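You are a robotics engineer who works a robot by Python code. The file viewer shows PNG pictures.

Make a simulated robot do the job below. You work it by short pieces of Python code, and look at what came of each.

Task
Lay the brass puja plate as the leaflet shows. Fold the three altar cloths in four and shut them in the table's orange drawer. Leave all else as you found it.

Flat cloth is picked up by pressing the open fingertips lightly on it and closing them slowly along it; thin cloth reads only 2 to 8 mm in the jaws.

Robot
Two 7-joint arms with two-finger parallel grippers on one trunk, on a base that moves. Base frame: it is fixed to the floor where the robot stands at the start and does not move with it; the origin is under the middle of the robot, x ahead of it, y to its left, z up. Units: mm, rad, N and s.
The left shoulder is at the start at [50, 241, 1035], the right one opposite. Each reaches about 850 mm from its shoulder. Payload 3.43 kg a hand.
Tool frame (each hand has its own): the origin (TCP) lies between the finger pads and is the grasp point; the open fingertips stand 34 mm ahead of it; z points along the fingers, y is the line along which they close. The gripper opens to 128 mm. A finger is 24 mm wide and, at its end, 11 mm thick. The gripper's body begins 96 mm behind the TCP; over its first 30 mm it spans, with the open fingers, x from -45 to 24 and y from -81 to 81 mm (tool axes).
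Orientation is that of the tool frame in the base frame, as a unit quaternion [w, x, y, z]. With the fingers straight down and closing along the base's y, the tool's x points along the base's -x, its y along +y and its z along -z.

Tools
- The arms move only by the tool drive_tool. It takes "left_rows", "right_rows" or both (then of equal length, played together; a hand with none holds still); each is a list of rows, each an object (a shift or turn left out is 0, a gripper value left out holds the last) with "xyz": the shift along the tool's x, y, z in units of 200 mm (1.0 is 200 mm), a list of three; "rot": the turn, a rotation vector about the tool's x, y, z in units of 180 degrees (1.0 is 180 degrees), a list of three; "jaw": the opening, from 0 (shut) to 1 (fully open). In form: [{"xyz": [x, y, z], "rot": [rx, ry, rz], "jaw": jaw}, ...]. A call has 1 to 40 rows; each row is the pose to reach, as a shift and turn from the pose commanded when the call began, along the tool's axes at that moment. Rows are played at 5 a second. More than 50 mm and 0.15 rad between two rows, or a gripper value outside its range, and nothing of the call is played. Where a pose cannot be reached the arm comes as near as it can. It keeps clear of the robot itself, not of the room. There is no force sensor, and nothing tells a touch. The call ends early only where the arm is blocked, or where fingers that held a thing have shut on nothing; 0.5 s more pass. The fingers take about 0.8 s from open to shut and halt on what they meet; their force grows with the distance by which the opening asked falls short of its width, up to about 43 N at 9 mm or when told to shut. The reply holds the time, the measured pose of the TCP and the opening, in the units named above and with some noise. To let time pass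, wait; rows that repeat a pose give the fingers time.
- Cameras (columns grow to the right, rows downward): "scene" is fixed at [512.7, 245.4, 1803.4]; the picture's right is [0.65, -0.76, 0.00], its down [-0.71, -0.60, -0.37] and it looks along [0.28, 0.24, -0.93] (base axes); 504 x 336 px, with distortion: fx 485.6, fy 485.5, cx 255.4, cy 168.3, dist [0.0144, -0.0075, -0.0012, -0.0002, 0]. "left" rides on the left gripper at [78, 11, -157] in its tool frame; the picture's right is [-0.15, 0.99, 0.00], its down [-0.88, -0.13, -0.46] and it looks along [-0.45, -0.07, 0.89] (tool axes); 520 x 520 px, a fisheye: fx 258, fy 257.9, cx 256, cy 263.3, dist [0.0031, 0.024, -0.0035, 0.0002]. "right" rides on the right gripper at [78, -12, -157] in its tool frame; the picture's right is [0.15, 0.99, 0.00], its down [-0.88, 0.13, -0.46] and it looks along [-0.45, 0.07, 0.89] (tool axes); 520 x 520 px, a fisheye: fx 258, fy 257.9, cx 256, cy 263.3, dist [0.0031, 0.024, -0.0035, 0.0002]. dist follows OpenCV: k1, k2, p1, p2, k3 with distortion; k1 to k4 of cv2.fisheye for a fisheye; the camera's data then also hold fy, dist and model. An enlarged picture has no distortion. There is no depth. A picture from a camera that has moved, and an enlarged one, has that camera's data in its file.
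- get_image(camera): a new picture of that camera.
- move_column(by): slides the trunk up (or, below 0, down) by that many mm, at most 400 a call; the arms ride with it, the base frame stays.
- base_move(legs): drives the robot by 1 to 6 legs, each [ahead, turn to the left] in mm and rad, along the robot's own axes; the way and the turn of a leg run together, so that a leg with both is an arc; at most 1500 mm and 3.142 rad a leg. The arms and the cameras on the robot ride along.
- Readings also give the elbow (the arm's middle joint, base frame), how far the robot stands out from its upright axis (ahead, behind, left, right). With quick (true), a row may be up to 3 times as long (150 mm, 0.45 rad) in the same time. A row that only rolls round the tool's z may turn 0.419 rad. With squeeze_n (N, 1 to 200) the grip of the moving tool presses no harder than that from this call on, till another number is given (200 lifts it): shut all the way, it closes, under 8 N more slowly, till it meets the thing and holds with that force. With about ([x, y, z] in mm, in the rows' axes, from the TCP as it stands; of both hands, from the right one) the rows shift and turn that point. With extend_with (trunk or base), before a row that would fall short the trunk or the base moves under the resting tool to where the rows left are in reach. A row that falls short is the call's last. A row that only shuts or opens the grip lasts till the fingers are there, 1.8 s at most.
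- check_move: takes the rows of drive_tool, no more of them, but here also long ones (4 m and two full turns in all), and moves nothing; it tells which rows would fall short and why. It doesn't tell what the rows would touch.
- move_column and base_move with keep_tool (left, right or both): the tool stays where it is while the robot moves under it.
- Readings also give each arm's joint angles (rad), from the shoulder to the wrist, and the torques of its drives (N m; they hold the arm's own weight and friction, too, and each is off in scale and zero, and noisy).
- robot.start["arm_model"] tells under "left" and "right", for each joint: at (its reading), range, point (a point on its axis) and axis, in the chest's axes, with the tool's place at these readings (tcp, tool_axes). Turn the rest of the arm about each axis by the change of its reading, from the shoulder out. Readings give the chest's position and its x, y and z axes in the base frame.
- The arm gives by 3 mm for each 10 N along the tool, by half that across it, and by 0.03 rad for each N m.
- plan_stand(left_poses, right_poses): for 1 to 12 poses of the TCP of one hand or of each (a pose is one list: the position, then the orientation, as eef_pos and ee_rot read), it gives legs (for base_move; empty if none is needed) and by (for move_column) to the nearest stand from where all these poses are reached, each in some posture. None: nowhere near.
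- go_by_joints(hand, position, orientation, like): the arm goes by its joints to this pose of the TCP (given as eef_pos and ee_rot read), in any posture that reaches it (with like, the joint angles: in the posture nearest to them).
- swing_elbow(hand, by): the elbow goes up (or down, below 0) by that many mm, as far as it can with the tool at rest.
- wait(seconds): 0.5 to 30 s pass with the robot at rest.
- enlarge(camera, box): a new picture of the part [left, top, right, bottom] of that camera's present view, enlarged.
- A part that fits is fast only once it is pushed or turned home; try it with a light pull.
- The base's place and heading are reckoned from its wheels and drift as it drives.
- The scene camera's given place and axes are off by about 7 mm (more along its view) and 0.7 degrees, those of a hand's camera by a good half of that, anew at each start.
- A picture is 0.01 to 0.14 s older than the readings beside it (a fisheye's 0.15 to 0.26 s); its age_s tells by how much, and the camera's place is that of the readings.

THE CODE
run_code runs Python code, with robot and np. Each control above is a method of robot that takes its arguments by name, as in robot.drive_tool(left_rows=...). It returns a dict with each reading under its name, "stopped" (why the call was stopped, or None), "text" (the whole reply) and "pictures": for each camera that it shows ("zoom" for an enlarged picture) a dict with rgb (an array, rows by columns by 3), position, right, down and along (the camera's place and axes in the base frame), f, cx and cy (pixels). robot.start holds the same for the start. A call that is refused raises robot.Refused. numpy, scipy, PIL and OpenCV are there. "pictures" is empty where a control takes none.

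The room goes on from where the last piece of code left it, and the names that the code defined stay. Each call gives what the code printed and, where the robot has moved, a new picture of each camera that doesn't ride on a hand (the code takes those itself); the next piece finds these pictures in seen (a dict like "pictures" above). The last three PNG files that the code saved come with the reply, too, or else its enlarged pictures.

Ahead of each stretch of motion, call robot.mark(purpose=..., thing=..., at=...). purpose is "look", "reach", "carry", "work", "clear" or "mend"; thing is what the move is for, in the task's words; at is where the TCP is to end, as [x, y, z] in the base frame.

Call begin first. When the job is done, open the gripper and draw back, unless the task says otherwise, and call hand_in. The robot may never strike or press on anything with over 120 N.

Request:
begin()

```text
The code runs in /workdir/runs/start0.
t: 0.0
left_eef_pos: [341.4, 440.8, 961.0]
left_ee_rot: [0.0, -0.001, 1.0, 0.0]
left_opening: 127.9
left_joint angles: [0.117, 1.969, 0.127, 1.897, 2.026, -1.667, 0.353]
left_joint torques: [6.02, 9.45, 6.18, -2.05, 0.08, -0.02, 0.09]
left_elbow: [55.0, 526.0, 1159.0]
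right_eef_pos: [367.0, 65.6, 1007.8]
right_ee_rot: [0.0, 0.0, 1.0, 0.0]
right_opening: 127.9
right_joint angles: [2.119, 0.019, -1.529, 1.426, -1.033, 1.691, -1.689]
right_joint torques: [11.76, 3.33, 5.23, -2.53, 0.06, -0.02, 0.05]
right_elbow: [315.0, -227.0, 1198.0]
trunk travel left (down, up): [-207.0, 194.0]
robot x, y, heading: [-0.3, -2.8, -0.002]
stands out: [410.0, 280.0, 600.0, 290.0]
chest position: [-0.0, -0.0, 1035.4]
chest axes: [[1.0, 0.0, 0.0], [0.0, 1.0, 0.0], [0.0, 0.0, 1.0]]
at 0 s; pictures: scene
```

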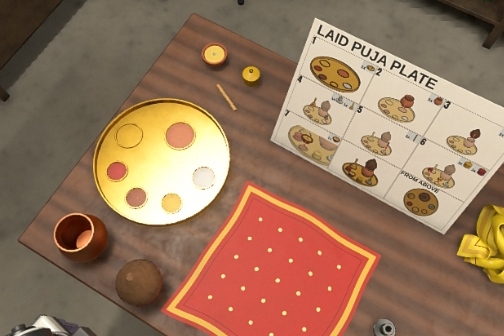

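```python
import json
from PIL import Image
print(robot.start.keys())
print(robot.start['text'] if 'text' in robot.start else '')
print(json.dumps(robot.start['arm_model']))
r=robot.enlarge(camera='scene', box=[265,10,504,240])
z=r['pictures']['zoom']; print(z['rgb'].shape, {k:v for k,v in z.items() if k!='rgb'})
Image.fromarray(z['rgb']).save('leaf.png')
for c in ['left','right']:
    r=robot.get_image(camera=c); p=r['pictures'][c]
    Image.fromarray(p['rgb']).save(c+'.png'); print({k:v for k,v in p.items() if k!='rgb'})
```

```text
dict_keys(['stopped', 'text', 't', 'left_eef_pos', 'left_ee_rot', 'left_opening', 'left_joint angles', 'left_joint torques', 'left_elbow', 'right_eef_pos', 'right_ee_rot', 'right_opening', 'right_joint angles', 'right_joint torques', 'right_elbow', 'trunk travel left (down, up)', 'robot x, y, heading', 'stands out', 'chest position', 'chest axes', 'pictures', 'arm_model'])
t: 0.0
left_eef_pos: [341.4, 440.8, 961.0]
left_ee_rot: [0.0, -0.001, 1.0, 0.0]
left_opening: 127.9
left_joint angles: [0.117, 1.969, 0.127, 1.897, 2.026, -1.667, 0.353]
left_joint torques: [6.02, 9.45, 6.18, -2.05, 0.08, -0.02, 0.09]
left_elbow: [55.0, 526.0, 1159.0]
right_eef_pos: [367.0, 65.6, 1007.8]
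right_ee_rot: [0.0, 0.0, 1.0, 0.0]
right_opening: 127.9
right_joint angles: [2.119, 0.019, -1.529, 1.426, -1.033, 1.691, -1.689]
right_joint torques: [11.76, 3.33, 5.23, -2.53, 0.06, -0.02, 0.05]
right_elbow: [315.0, -227.0, 1198.0]
trunk travel left (down, up): [-207.0, 194.0]
robot x, y, heading: [-0.3, -2.8, -0.002]
stands out: [410.0, 280.0, 600.0, 290.0]
chest position: [-0.0, -0.0, 1035.4]
chest axes: [[1.0, 0.0, 0.0], [0.0, 1.0, 0.0], [0.0, 0.0, 1.0]]
{"left": {"at": [0.11729, 1.96856, 0.12671, 1.89647, 2.0265, -1.66679, 0.35221], "range": [[-1.15192, 2.96706], [-0.40143, 2.56563], [-2.56563, 2.56563], [0.03491, 2.51327], [-2.86234, 2.86234], [-2.00713, 2.00713], [-3.00197, 3.00197]], "point": [[50.0, 176.7, 0.0], [50.0, 241.1, 0.0], [45.8, 326.9, 35.8], [55.4, 526.0, 123.9], [150.5, 510.4, 141.9], [341.2, 440.7, 161.6], [341.3, 440.7, 106.6]], "axis": [[0.0, -1.0, 0.0], [0.9931, 0.0, 0.117], [0.0453, -0.9219, -0.3847], [0.2324, 0.3842, -0.8935], [-0.935, 0.3414, -0.0964], [-0.3429, -0.9394, -0.0005], [-0.0006, -0.0003, 1.0]], "slides": [false, false, false, false, false, false, false], "tcp": [341.4, 440.8, -74.4], "tool_axes": [[-1.0, -0.0022, -0.0006], [-0.0022, 1.0, 0.0003], [0.0006, 0.0003, -1.0]]}, "right": {"at": [2.11831, 0.01868, -1.52926, 1.42558, -1.03376, 1.69053, -1.68948], "range": [[-1.15192, 2.96706], [-0.40143, 2.56563], [-2.56563, 2.56563], [0.03491, 2.51327], [-2.86234, 2.86234], [-2.00713, 2.00713], [-3.00197, 3.00197]], "point": [[50.0, -176.8, 0.0], [50.0, -241.2, 0.0], [129.4, -242.9, 48.4], [314.5, -226.9, 162.3], [342.7, -135.6, 183.9], [366.8, 65.5, 208.4], [366.8, 65.6, 153.4]], "axis": [[0.0, -1.0, 0.0], [0.5206, 0.0, -0.8538], [0.8536, -0.0186, 0.5205], [-0.5208, -0.0414, 0.8527], [0.1179, 0.9858, 0.1199], [-0.9929, 0.1188, -0.0007], [0.0007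, 0.0004, -1.0]], "slides": [false, false, false, false, false, false, false], "tcp": [367.0, 65.6, -27.6], "tool_axes": [[-1.0, 0.0004, -0.0007], [0.0004, 1.0, 0.0004], [0.0007, 0.0004, -1.0]]}}
(332, 504, 3) {'position': array([ 512.7,  245.4, 1803.4]), 'right': array([ 0.6452, -0.764 ,  0.    ]), 'down': array([-0.7105, -0.6   , -0.3677]), 'along': array([ 0.2809,  0.2372, -0.93  ]), 'f': 701.7, 'cx': 131.9, 'cy': 228.1, 'age_s': 0.087}
{'position': array([ 263.6,  452.6, 1117.1]), 'right': array([1.452e-01, 9.894e-01, 3.000e-04]), 'down': array([ 0.8803, -0.1294,  0.4563]), 'along': array([ 0.4515, -0.066 , -0.8898]), 'f': 258.0, 'cx': 256.0, 'cy': 263.3, 'fy': 257.9, 'dist': array([ 0.0031,  0.024 , -0.0035,  0.0002]), 'model': 'fisheye', 'age_s': 0.178}
{'position': array([ 289.5,   53.9, 1164.6]), 'right': array([-0.1447,  0.9895, -0.    ]), 'down': array([0.8803, 0.1287, 0.4565]), 'along': array([ 0.4518,  0.066 , -0.8897]), 'f': 258.0, 'cx': 256.0, 'cy': 263.3, 'fy': 257.9, 'dist': array([ 0.0031,  0.024 , -0.0035,  0.0002]), 'model': 'fisheye', 'age_s': 0.236}
at 0 s; pictures: leaf.png, left.png, right.png
```

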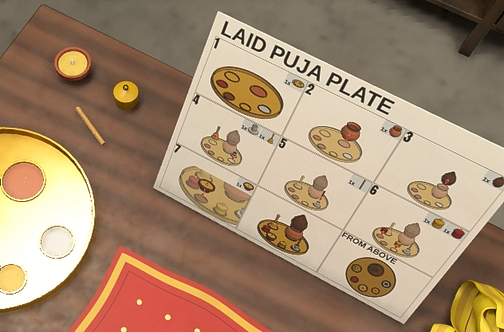

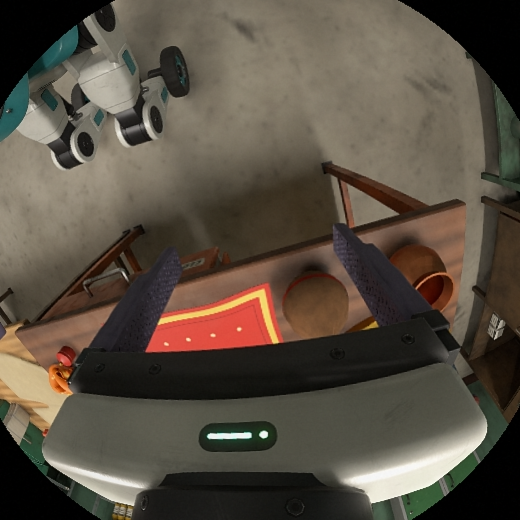

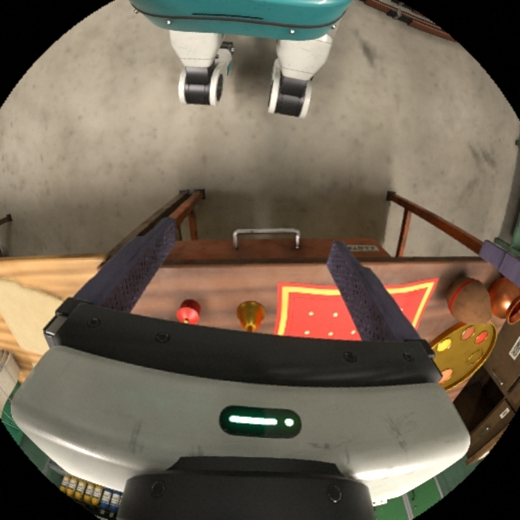

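```python
import cv2
def zoom(cam,box,name=None,scale=2):
    r=robot.enlarge(camera=cam, box=box); z=r['pictures']['zoom']
    if name:
        im=Image.fromarray(z['rgb']); im=im.resize((im.width*scale,im.height*scale),Image.LANCZOS); im.save(name)
    return z
z1=zoom('scene',[295,30,385,100],'a.png')
z2=zoom('scene',[365,70,455,130],'b.png')
z3=zoom('scene',[425,105,504,170],'c.png')
print(z1['rgb'].shape,z1['f'])
```

```text
(332, 504, 3) 2307.2
at 0 s; pictures: a.png, b.png, c.png
```

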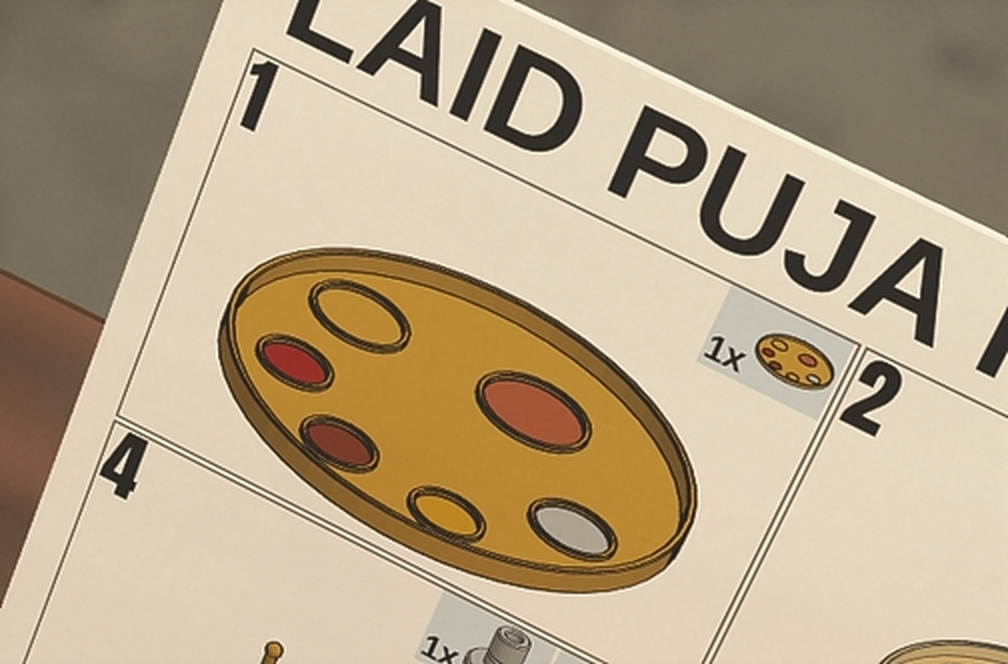

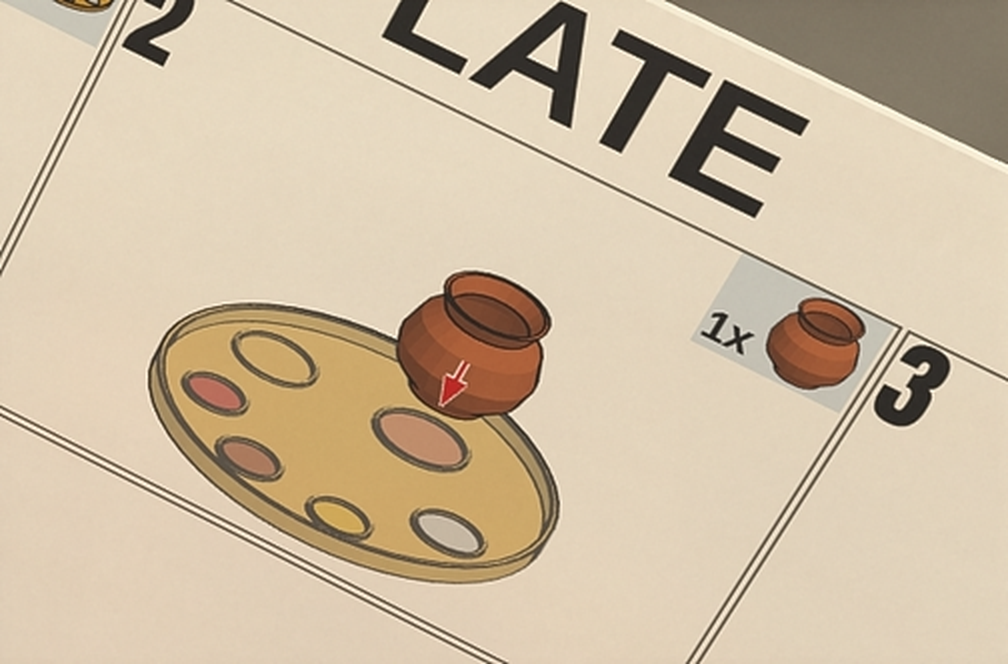

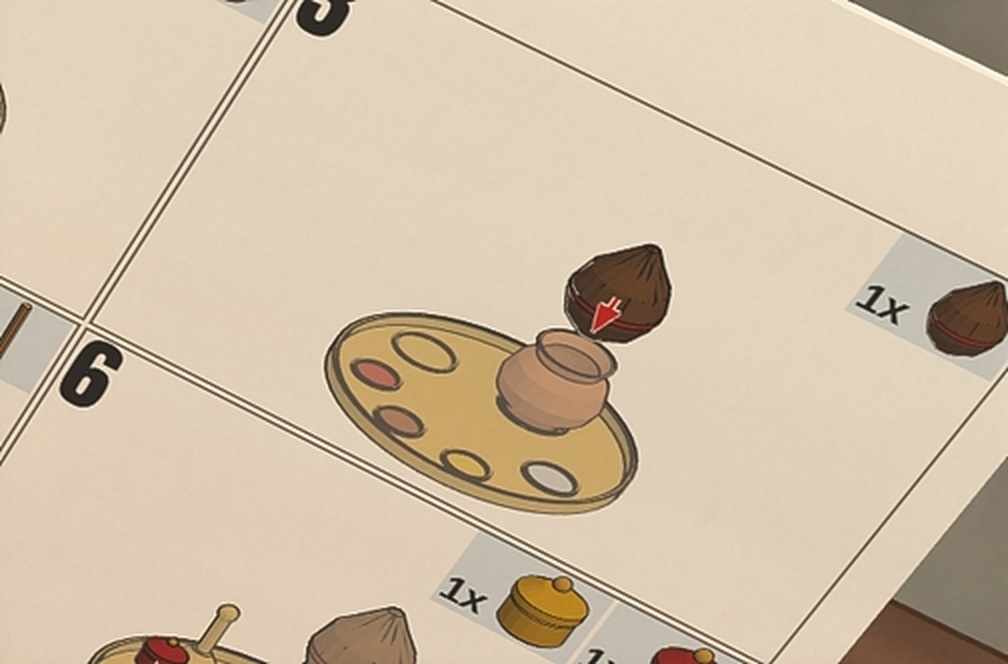

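```python
z4=zoom('scene',[285,78,375,138],'a.png')
z5=zoom('scene',[345,110,435,170],'b.png')
z6=zoom('scene',[405,140,495,200],'c.png')
```

```text
at 0 s; pictures: a.png, b.png, c.png
```

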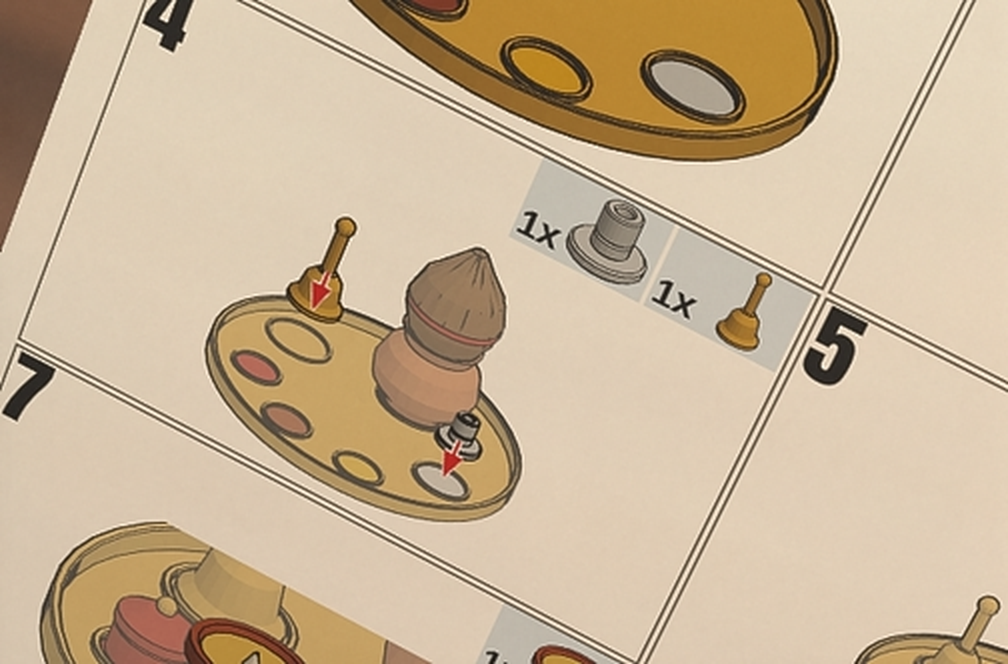

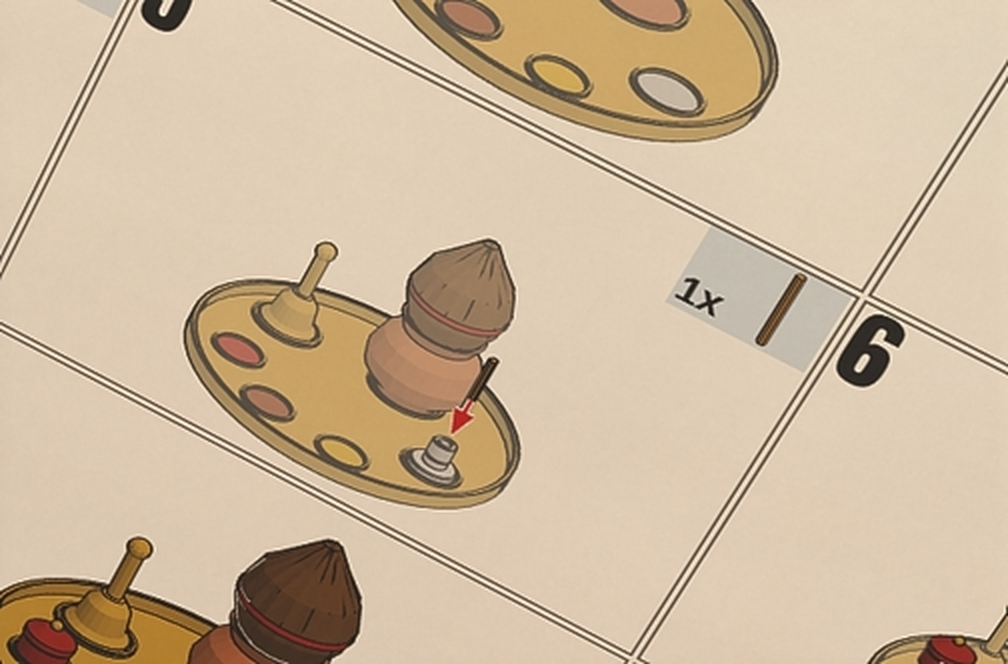

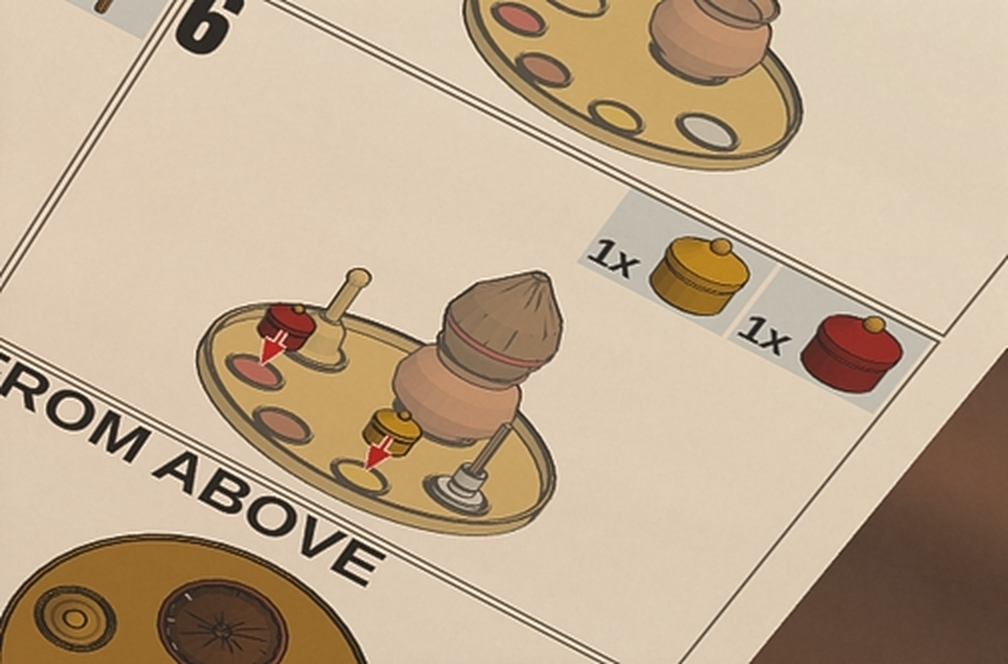

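```python
z7=zoom('scene',[270,112,355,172],'a.png')
z8=zoom('scene',[320,142,405,202],'b.png')
z9=zoom('scene',[380,165,470,230],'c.png')
```

```text
at 0 s; pictures: a.png, b.png, c.png
```

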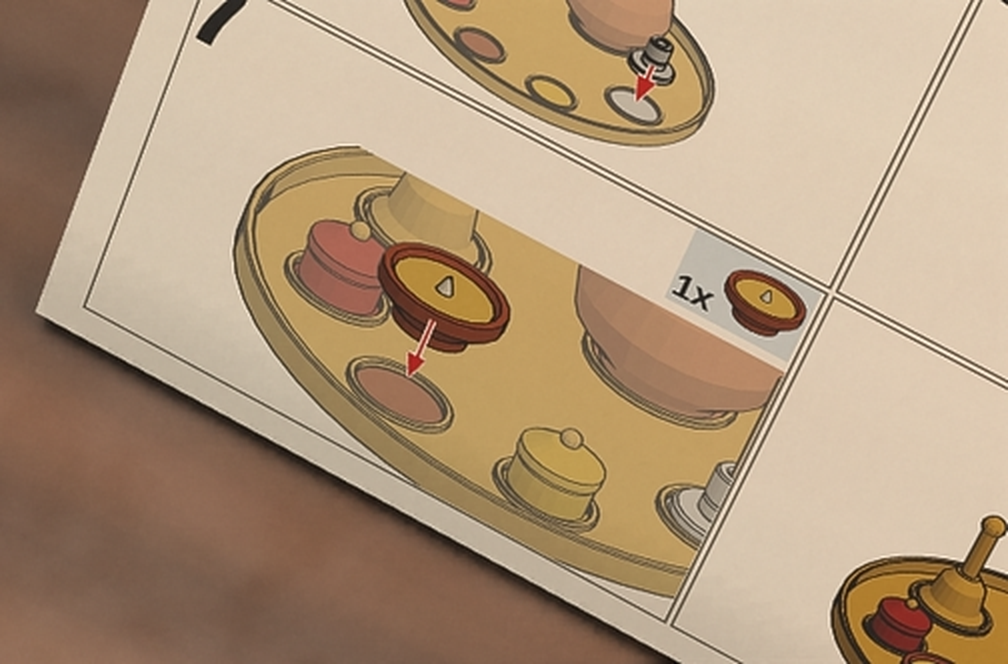

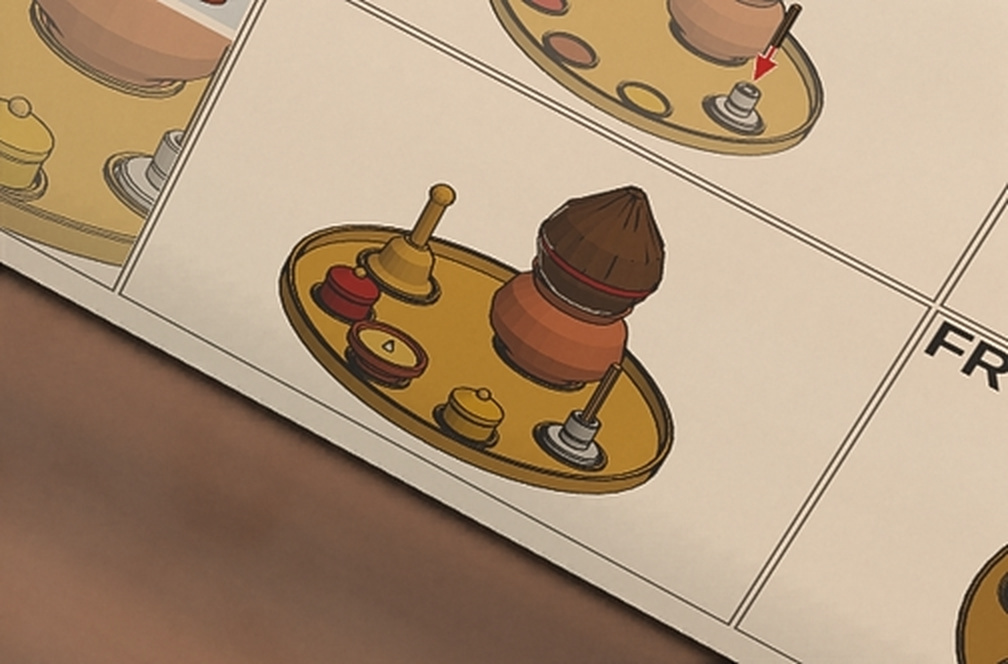

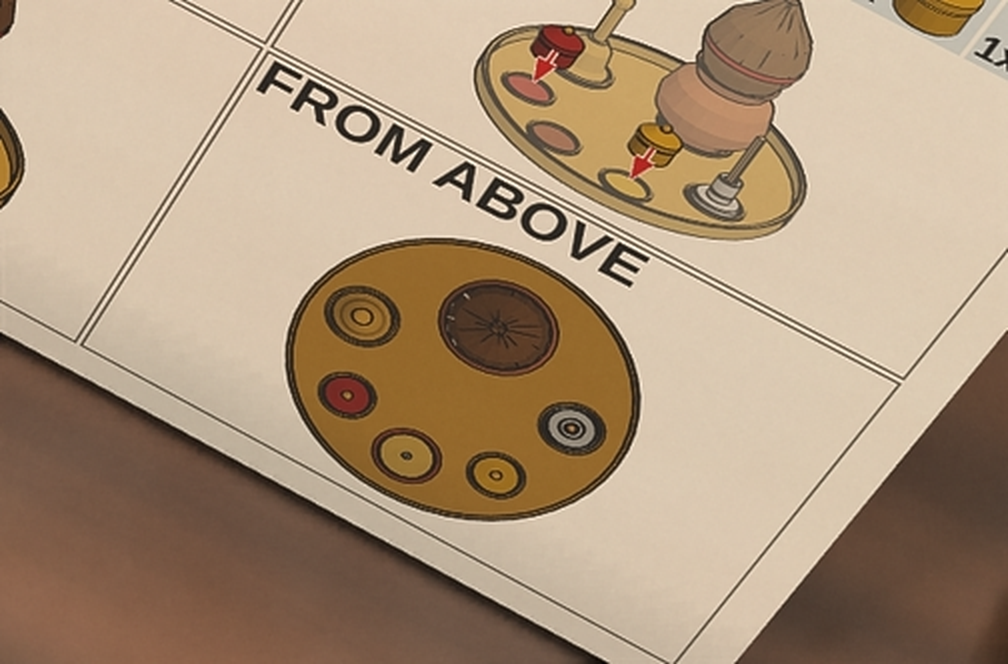

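```python
za=zoom('scene',[30,195,190,325],'a.png')
zb=zoom('scene',[170,25,290,120],'b.png')
zc=zoom('scene',[340,190,504,336],'c.png')
```

```text
at 0 s; pictures: a.png, b.png, c.png
```

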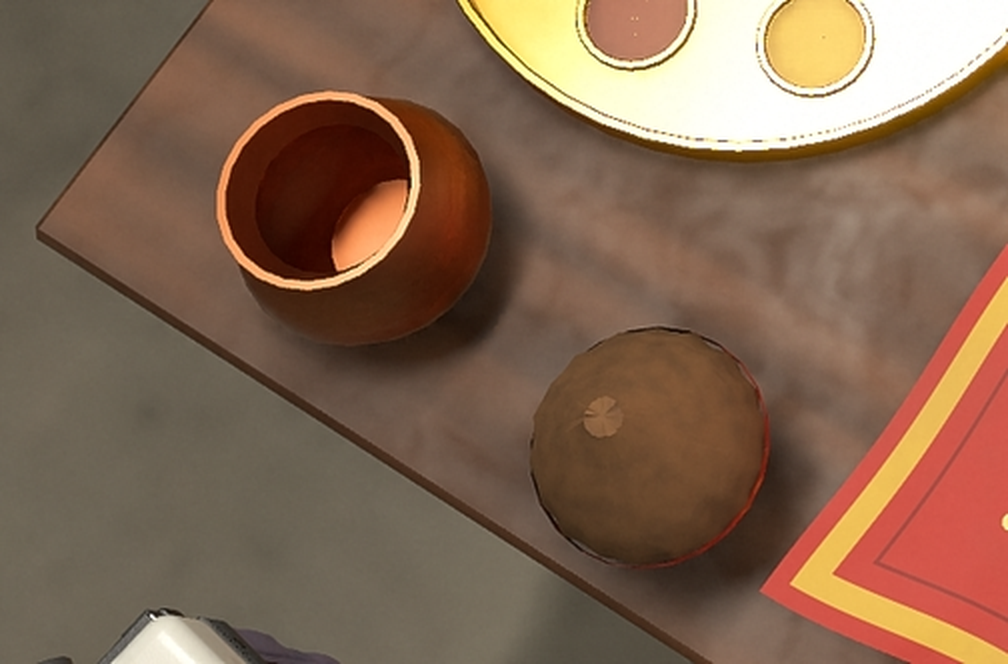

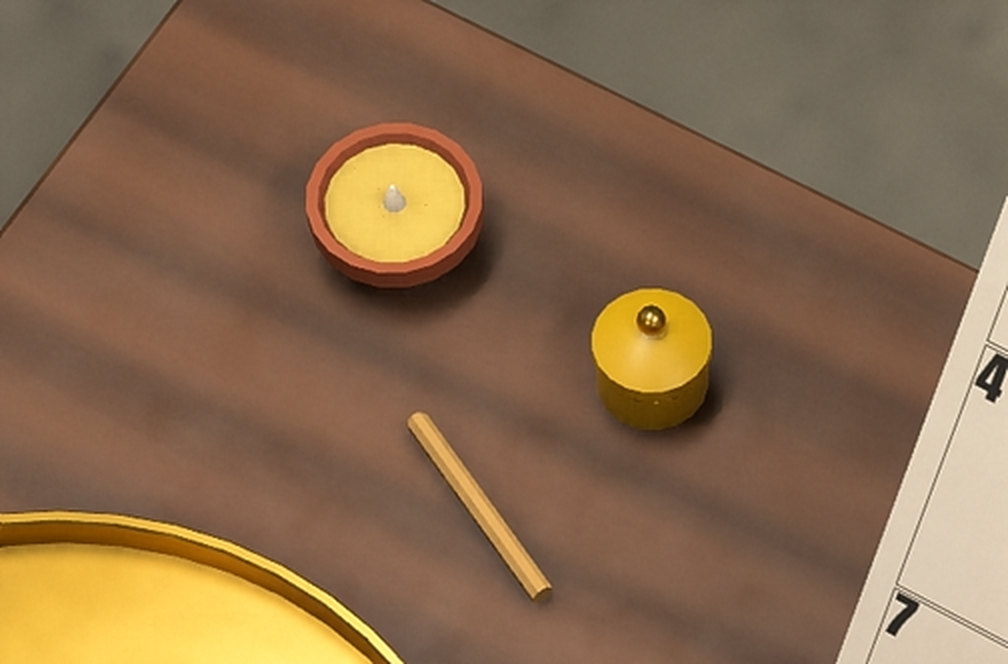

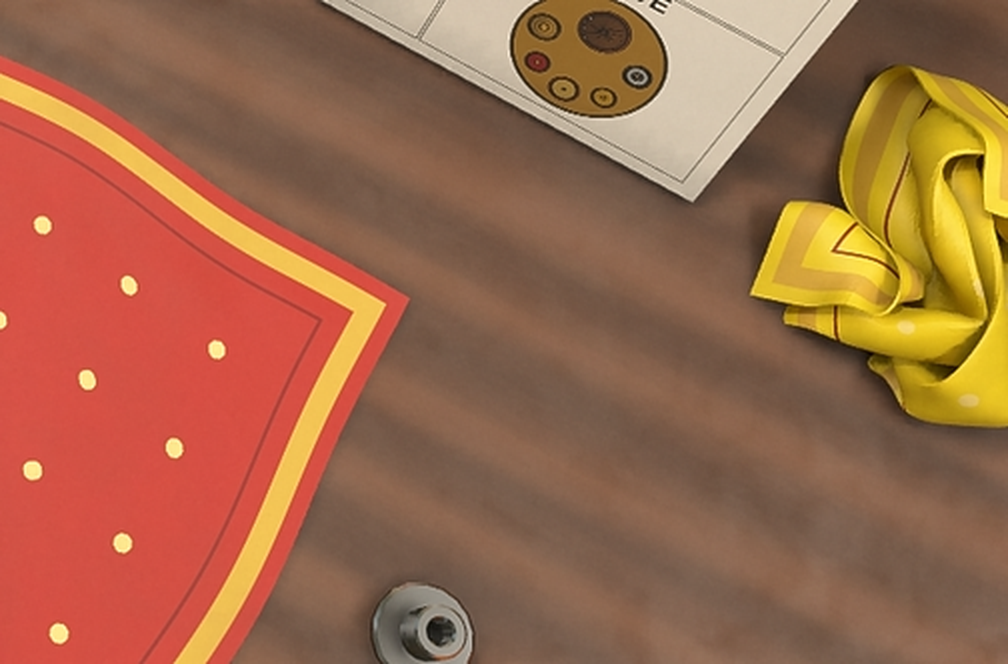

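```python
zp=zoom('scene',[70,90,260,235],'a.png')
zq=zoom('scene',[150,170,400,336],'b.png')
im=Image.fromarray(robot.start['pictures']['scene']['rgb']).resize((1512,1008),Image.LANCZOS); im.save('c.png')
```

```text
at 0 s; pictures: a.png, b.png, c.png
```

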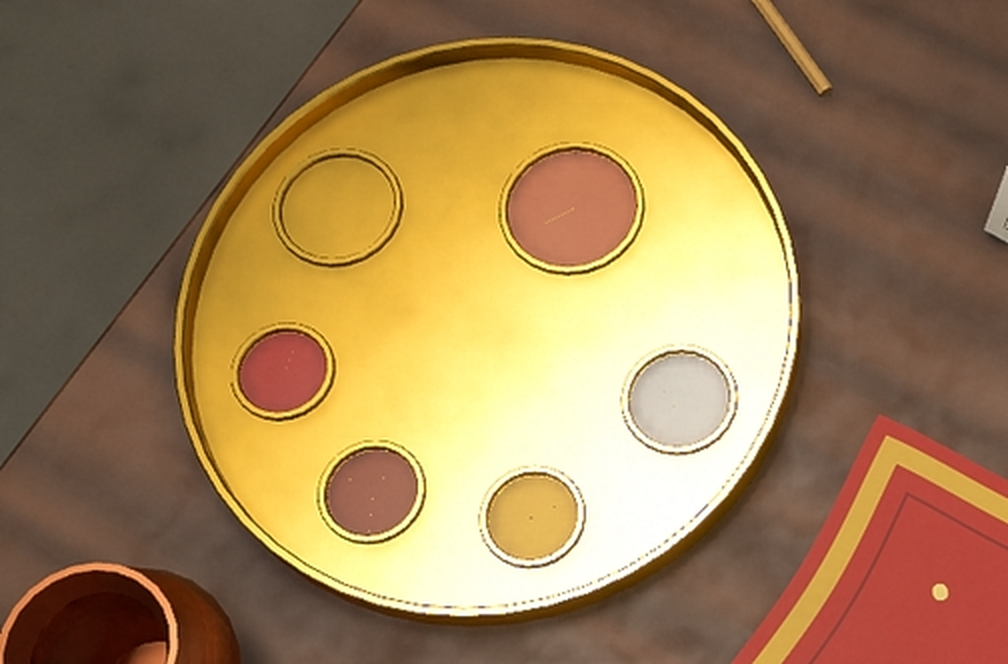

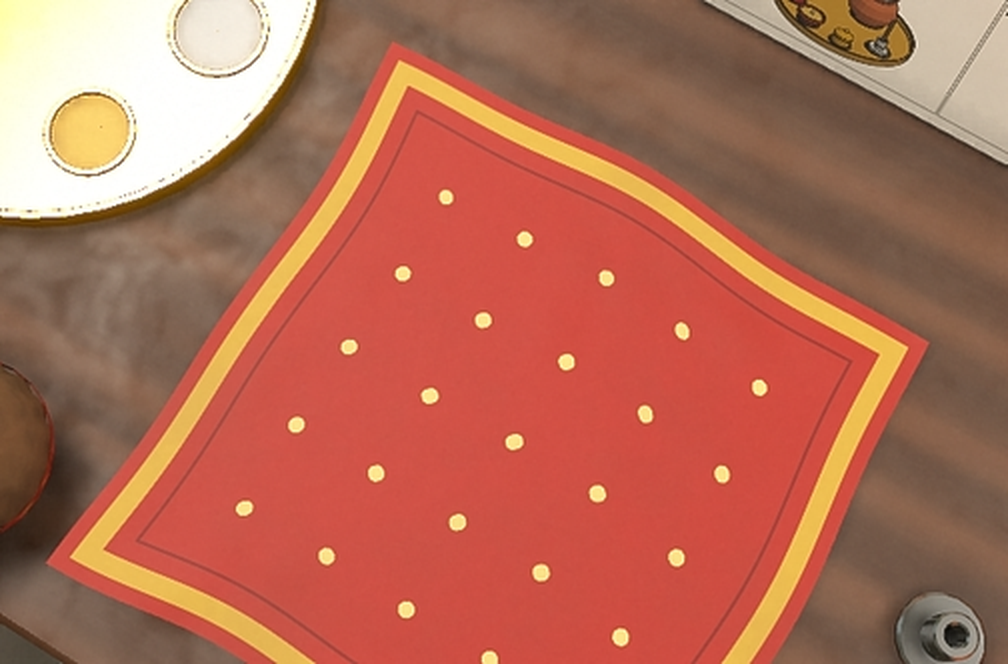

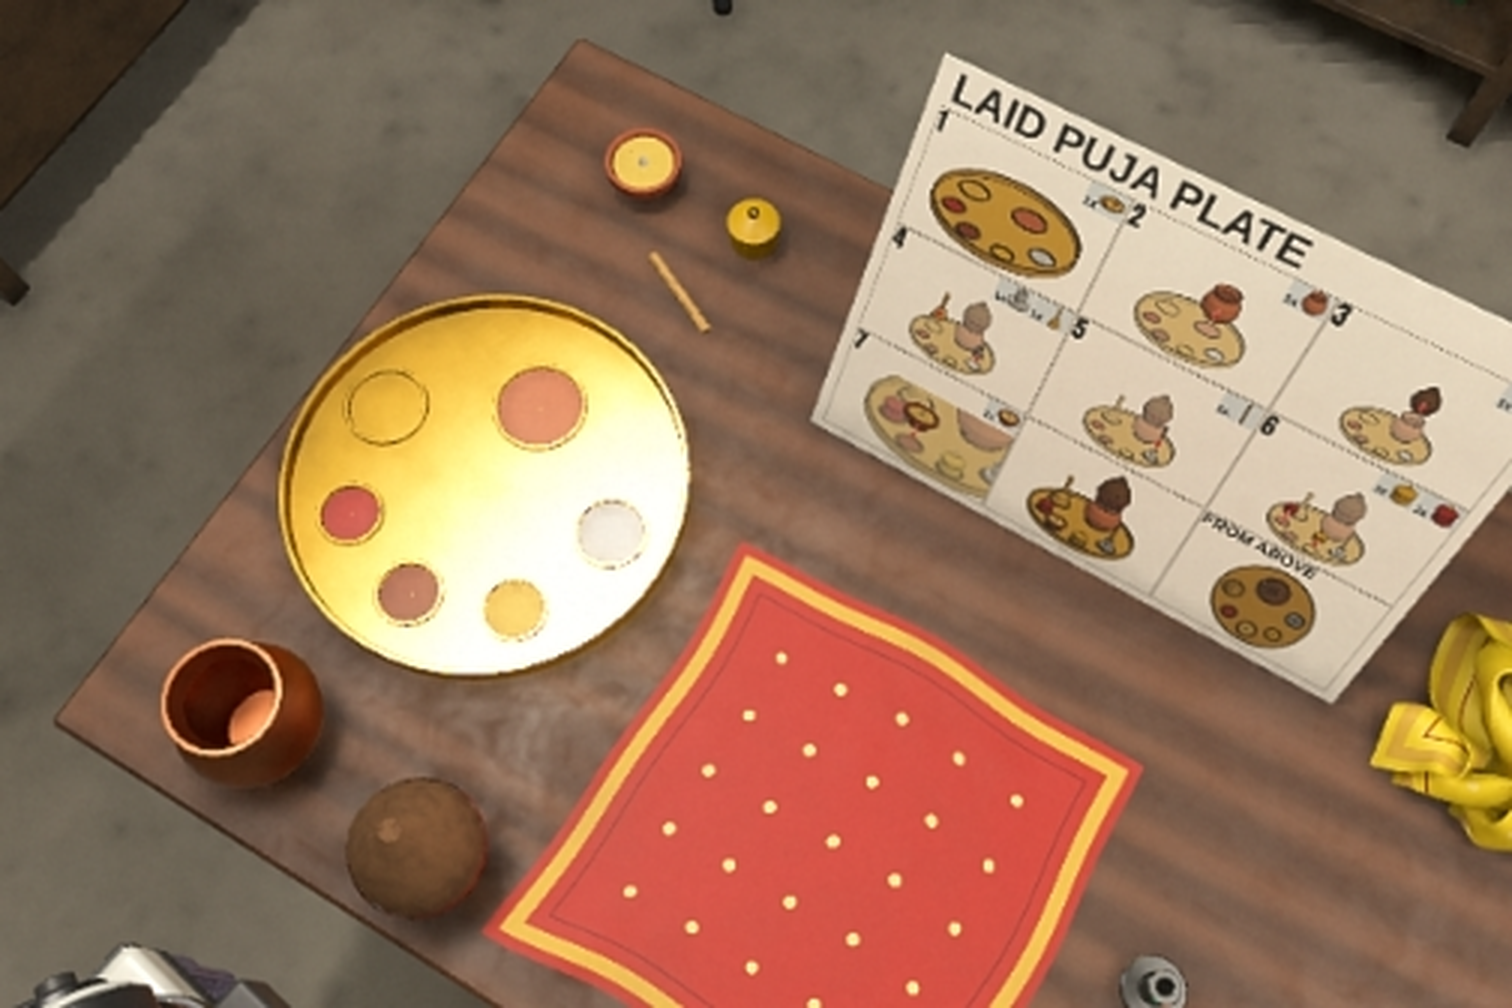

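```python
zr1=zoom('right',[150,180,400,350],'a.png')
zr2=zoom('right',[0,200,200,400],'b.png')
zl1=zoom('left',[0,220,240,440],'c.png')
```

```text
at 0 s; pictures: a.png, b.png, c.png
```

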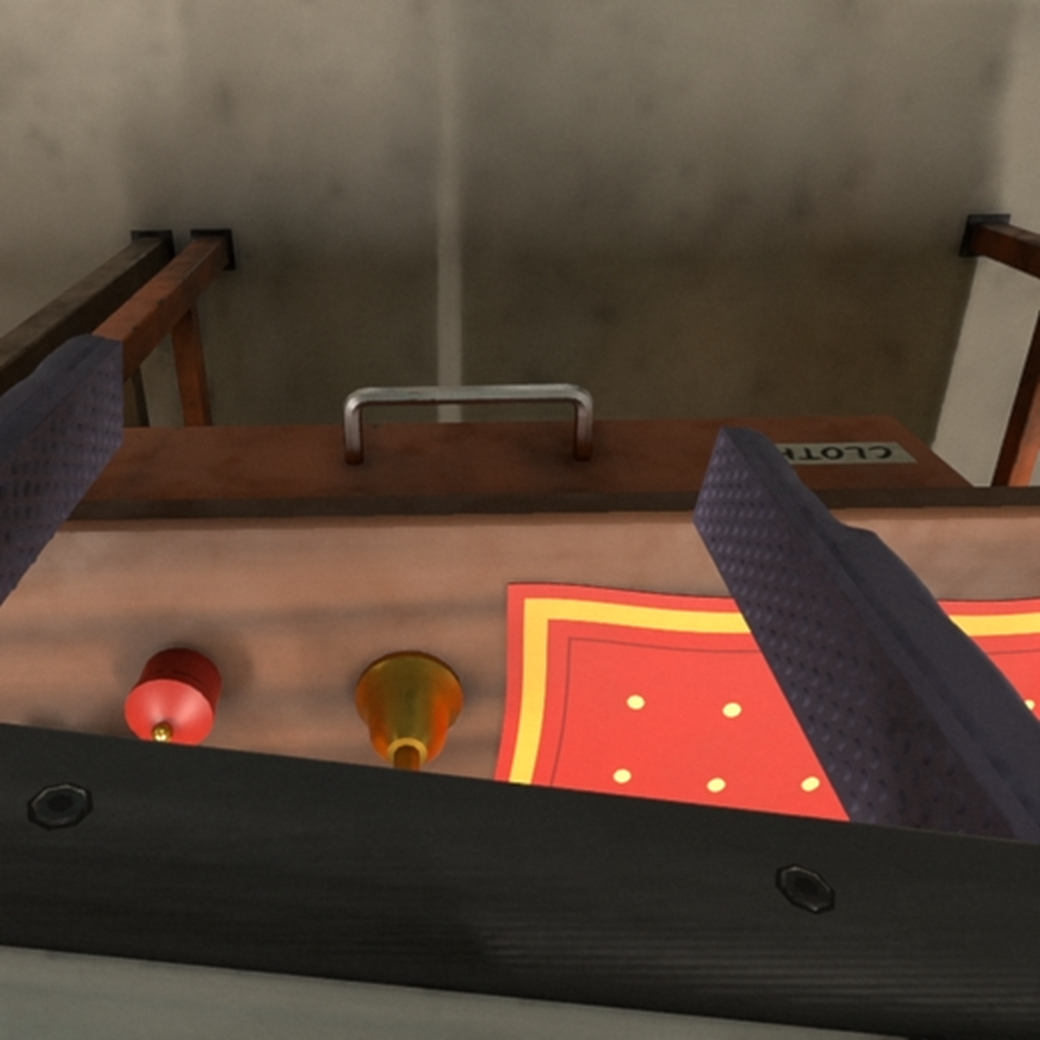

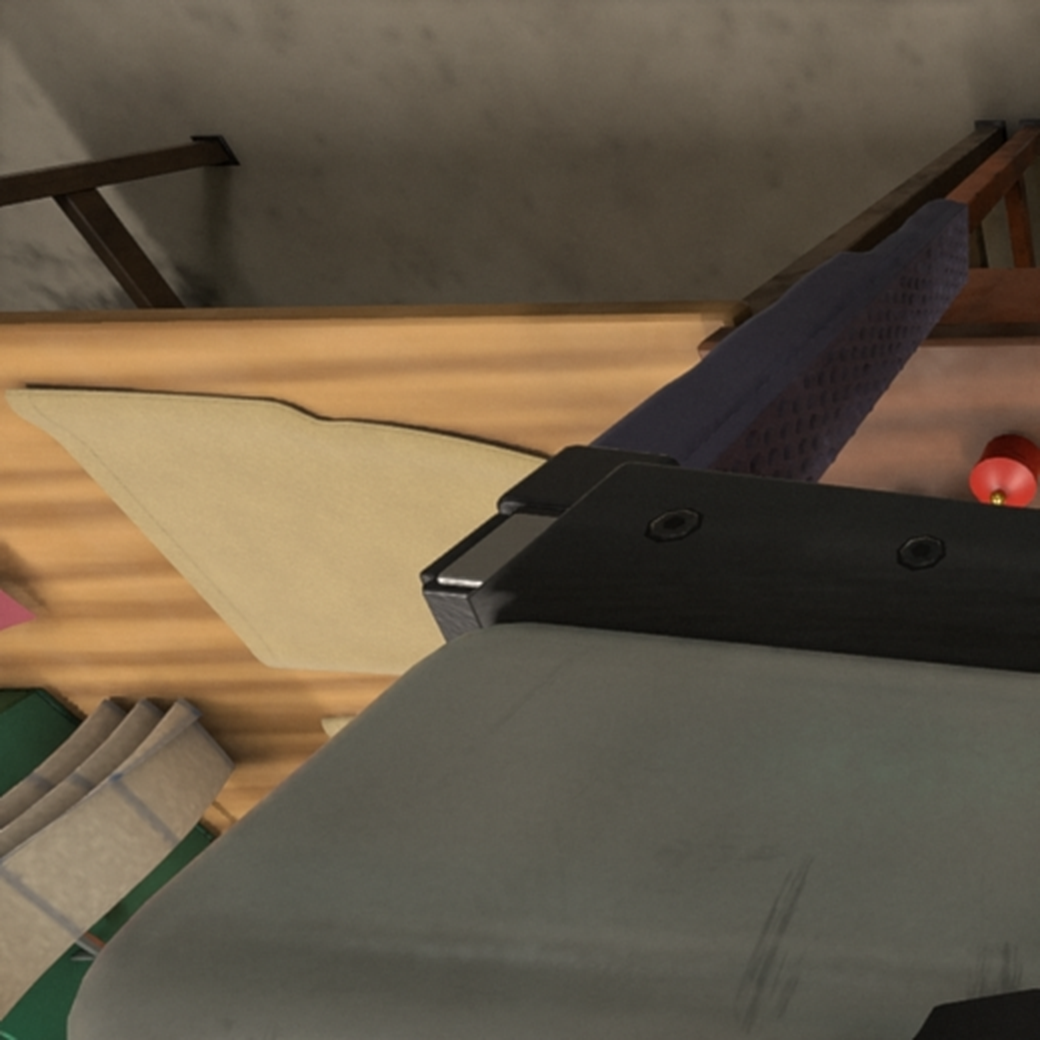

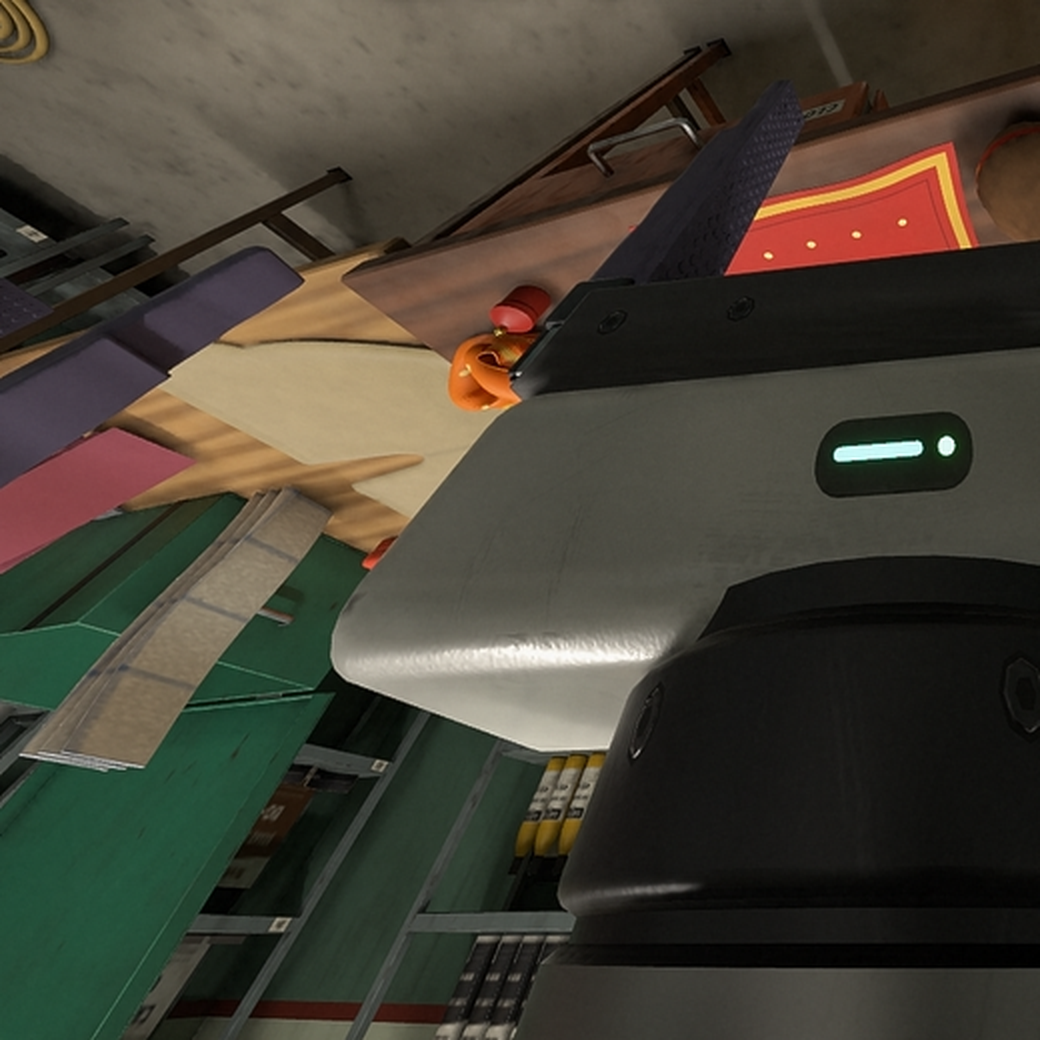

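```python
from scipy.spatial.transform import Rotation as Rot, Slerp
from scipy.optimize import least_squares
def camR(p): return np.array([p['right'],p['down'],p['along']],float)  # rows
def ray(p,u,v):
    fx=p['f']; fy=p.get('fy',fx) or fx
    K=np.array([[fx,0,p['cx']],[0,fy,p['cy']],[0,0,1]],float)
    pts=np.array([[[u,v]]],float)
    if p.get('model')=='fisheye':
        x=(u-p['cx'])/fx; y=(v-p['cy'])/fy; td=np.hypot(x,y); t=td; k=p['dist']
        for i in range(20):
            t=td/(1+k[0]*t**2+k[1]*t**4+k[2]*t**6+k[3]*t**8)
        d=np.array([np.sin(t)*x/max(td,1e-9),np.sin(t)*y/max(td,1e-9),np.cos(t)])
    elif p.get('dist') is not None:
        q=cv2.undistortPoints(pts,K,np.array(p['dist'],float))[0,0]; d=np.array([q[0],q[1],1])
    else:
        d=np.array([(u-p['cx'])/fx,(v-p['cy'])/fy,1])
    d=camR(p).T@d; return np.array(p['position'],float), d/np.linalg.norm(d)
def proj(p,P):
    P=np.atleast_2d(np.array(P,float)); c=(P-np.array(p['position']))@camR(p).T
    fx=p['f']; fy=p.get('fy',fx) or fx
    if p.get('model')=='fisheye':
        r=np.hypot(c[:,0],c[:,1]); t=np.arctan2(r,c[:,2]); k=p['dist']
        td=t*(1+k[0]*t**2+k[1]*t**4+k[2]*t**6+k[3]*t**8); s=td/np.maximum(r,1e-9)
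        x=c[:,0]*s;y=c[:,1]*s
    else:
        x=c[:,0]/c[:,2]; y=c[:,1]/c[:,2]
        if p.get('dist') is not None:
            k1,k2,p1,p2,k3=p['dist']; r2=x*x+y*y; s=1+k1*r2+k2*r2**2+k3*r2**3
            x,y=x*s+2*p1*x*y+p2*(r2+2*x*x), y*s+p1*(r2+2*y*y)+2*p2*x*y
    return np.stack([fx*x+p['cx'],fy*y+p['cy']],1)
def onz(p,u,v,z):
    o,d=ray(p,u,v); return o+d*(z-o[2])/d[2]
def s2(u,v,s=2): return ((u+0.5)/s-0.5,(v+0.5)/s-0.5)
def tri(obs):
    A=np.zeros((3,3));b=np.zeros(3);rs=[]
    for p,u,v in obs:
        o,d=ray(p,u,v); M=np.eye(3)-np.outer(d,d); A+=M;b+=M@o; rs.append((M,o))
    X=np.linalg.solve(A,b); return X,[round(float(np.linalg.norm(M@(X-o))),1) for M,o in rs]
def ortho(p,z,xr,yr,res=1.0,grid=50,name=None):
    # picture: up = +x, left = +y
    xs=np.arange(xr[1],xr[0],-res); ys=np.arange(yr[1],yr[0],-res)
    X,Y=np.meshgrid(xs,ys,indexing='ij'); P=np.stack([X.ravel(),Y.ravel(),np.full(X.size,z)],1)
    uv=proj(p,P).astype(np.float32)
    im=cv2.remap(p['rgb'],uv[:,0].reshape(X.shape),uv[:,1].reshape(X.shape),cv2.INTER_CUBIC)
    im=np.ascontiguousarray(im)
    if grid:
        ov=im.copy()
        for x in range(int(np.ceil(xr[0]/grid))*grid,int(xr[1])+1,grid):
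            r=int(round((xr[1]-x)/res)); cv2.line(ov,(0,r),(im.shape[1],r),(0,255,255),1)
        for y in range(int(np.ceil(yr[0]/grid))*grid,int(yr[1])+1,grid):
            c=int(round((yr[1]-y)/res)); cv2.line(ov,(c,0),(c,im.shape[0]),(0,255,255),1)
        im=cv2.addWeighted(ov,0.3,im,0.7,0)
        for x in range(int(np.ceil(xr[0]/grid))*grid,int(xr[1])+1,grid):
            r=int(round((xr[1]-x)/res)); cv2.putText(im,str(x),(2,r-2),0,0.4,(255,255,255),1)
        for y in range(int(np.ceil(yr[0]/grid))*grid,int(yr[1])+1,grid):
            c=int(round((yr[1]-y)/res)); cv2.putText(im,str(y),(c+2,12),0,0.4,(255,255,255),1)
    if name: Image.fromarray(im).save(name)
    return im
S0=robot.start['pictures']['scene']; print({k:v for k,v in S0.items() if k!='rgb'})
L0=robot.get_image(camera='left')['pictures']['left']; R0=robot.get_image(camera='right')['pictures']['right']
zl2=zoom('left',[150,200,400,370],'a.png')
zl3=zoom('left',[350,180,500,330],'b.png')
zr3=zoom('right',[370,230,520,400],'c.png')
```

```text
{'position': array([ 512.7,  245.4, 1803.4]), 'right': array([ 0.6452, -0.764 ,  0.    ]), 'down': array([-0.7105, -0.6   , -0.3677]), 'along': array([ 0.2809,  0.2372, -0.93  ]), 'f': 485.6, 'cx': 255.4, 'cy': 168.3, 'fy': 485.5, 'dist': array([ 0.0144, -0.0075, -0.0012, -0.0002,  0.    ]), 'model': 'radial', 'age_s': 0.087}
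at 0 s; pictures: a.png, b.png, c.png
```

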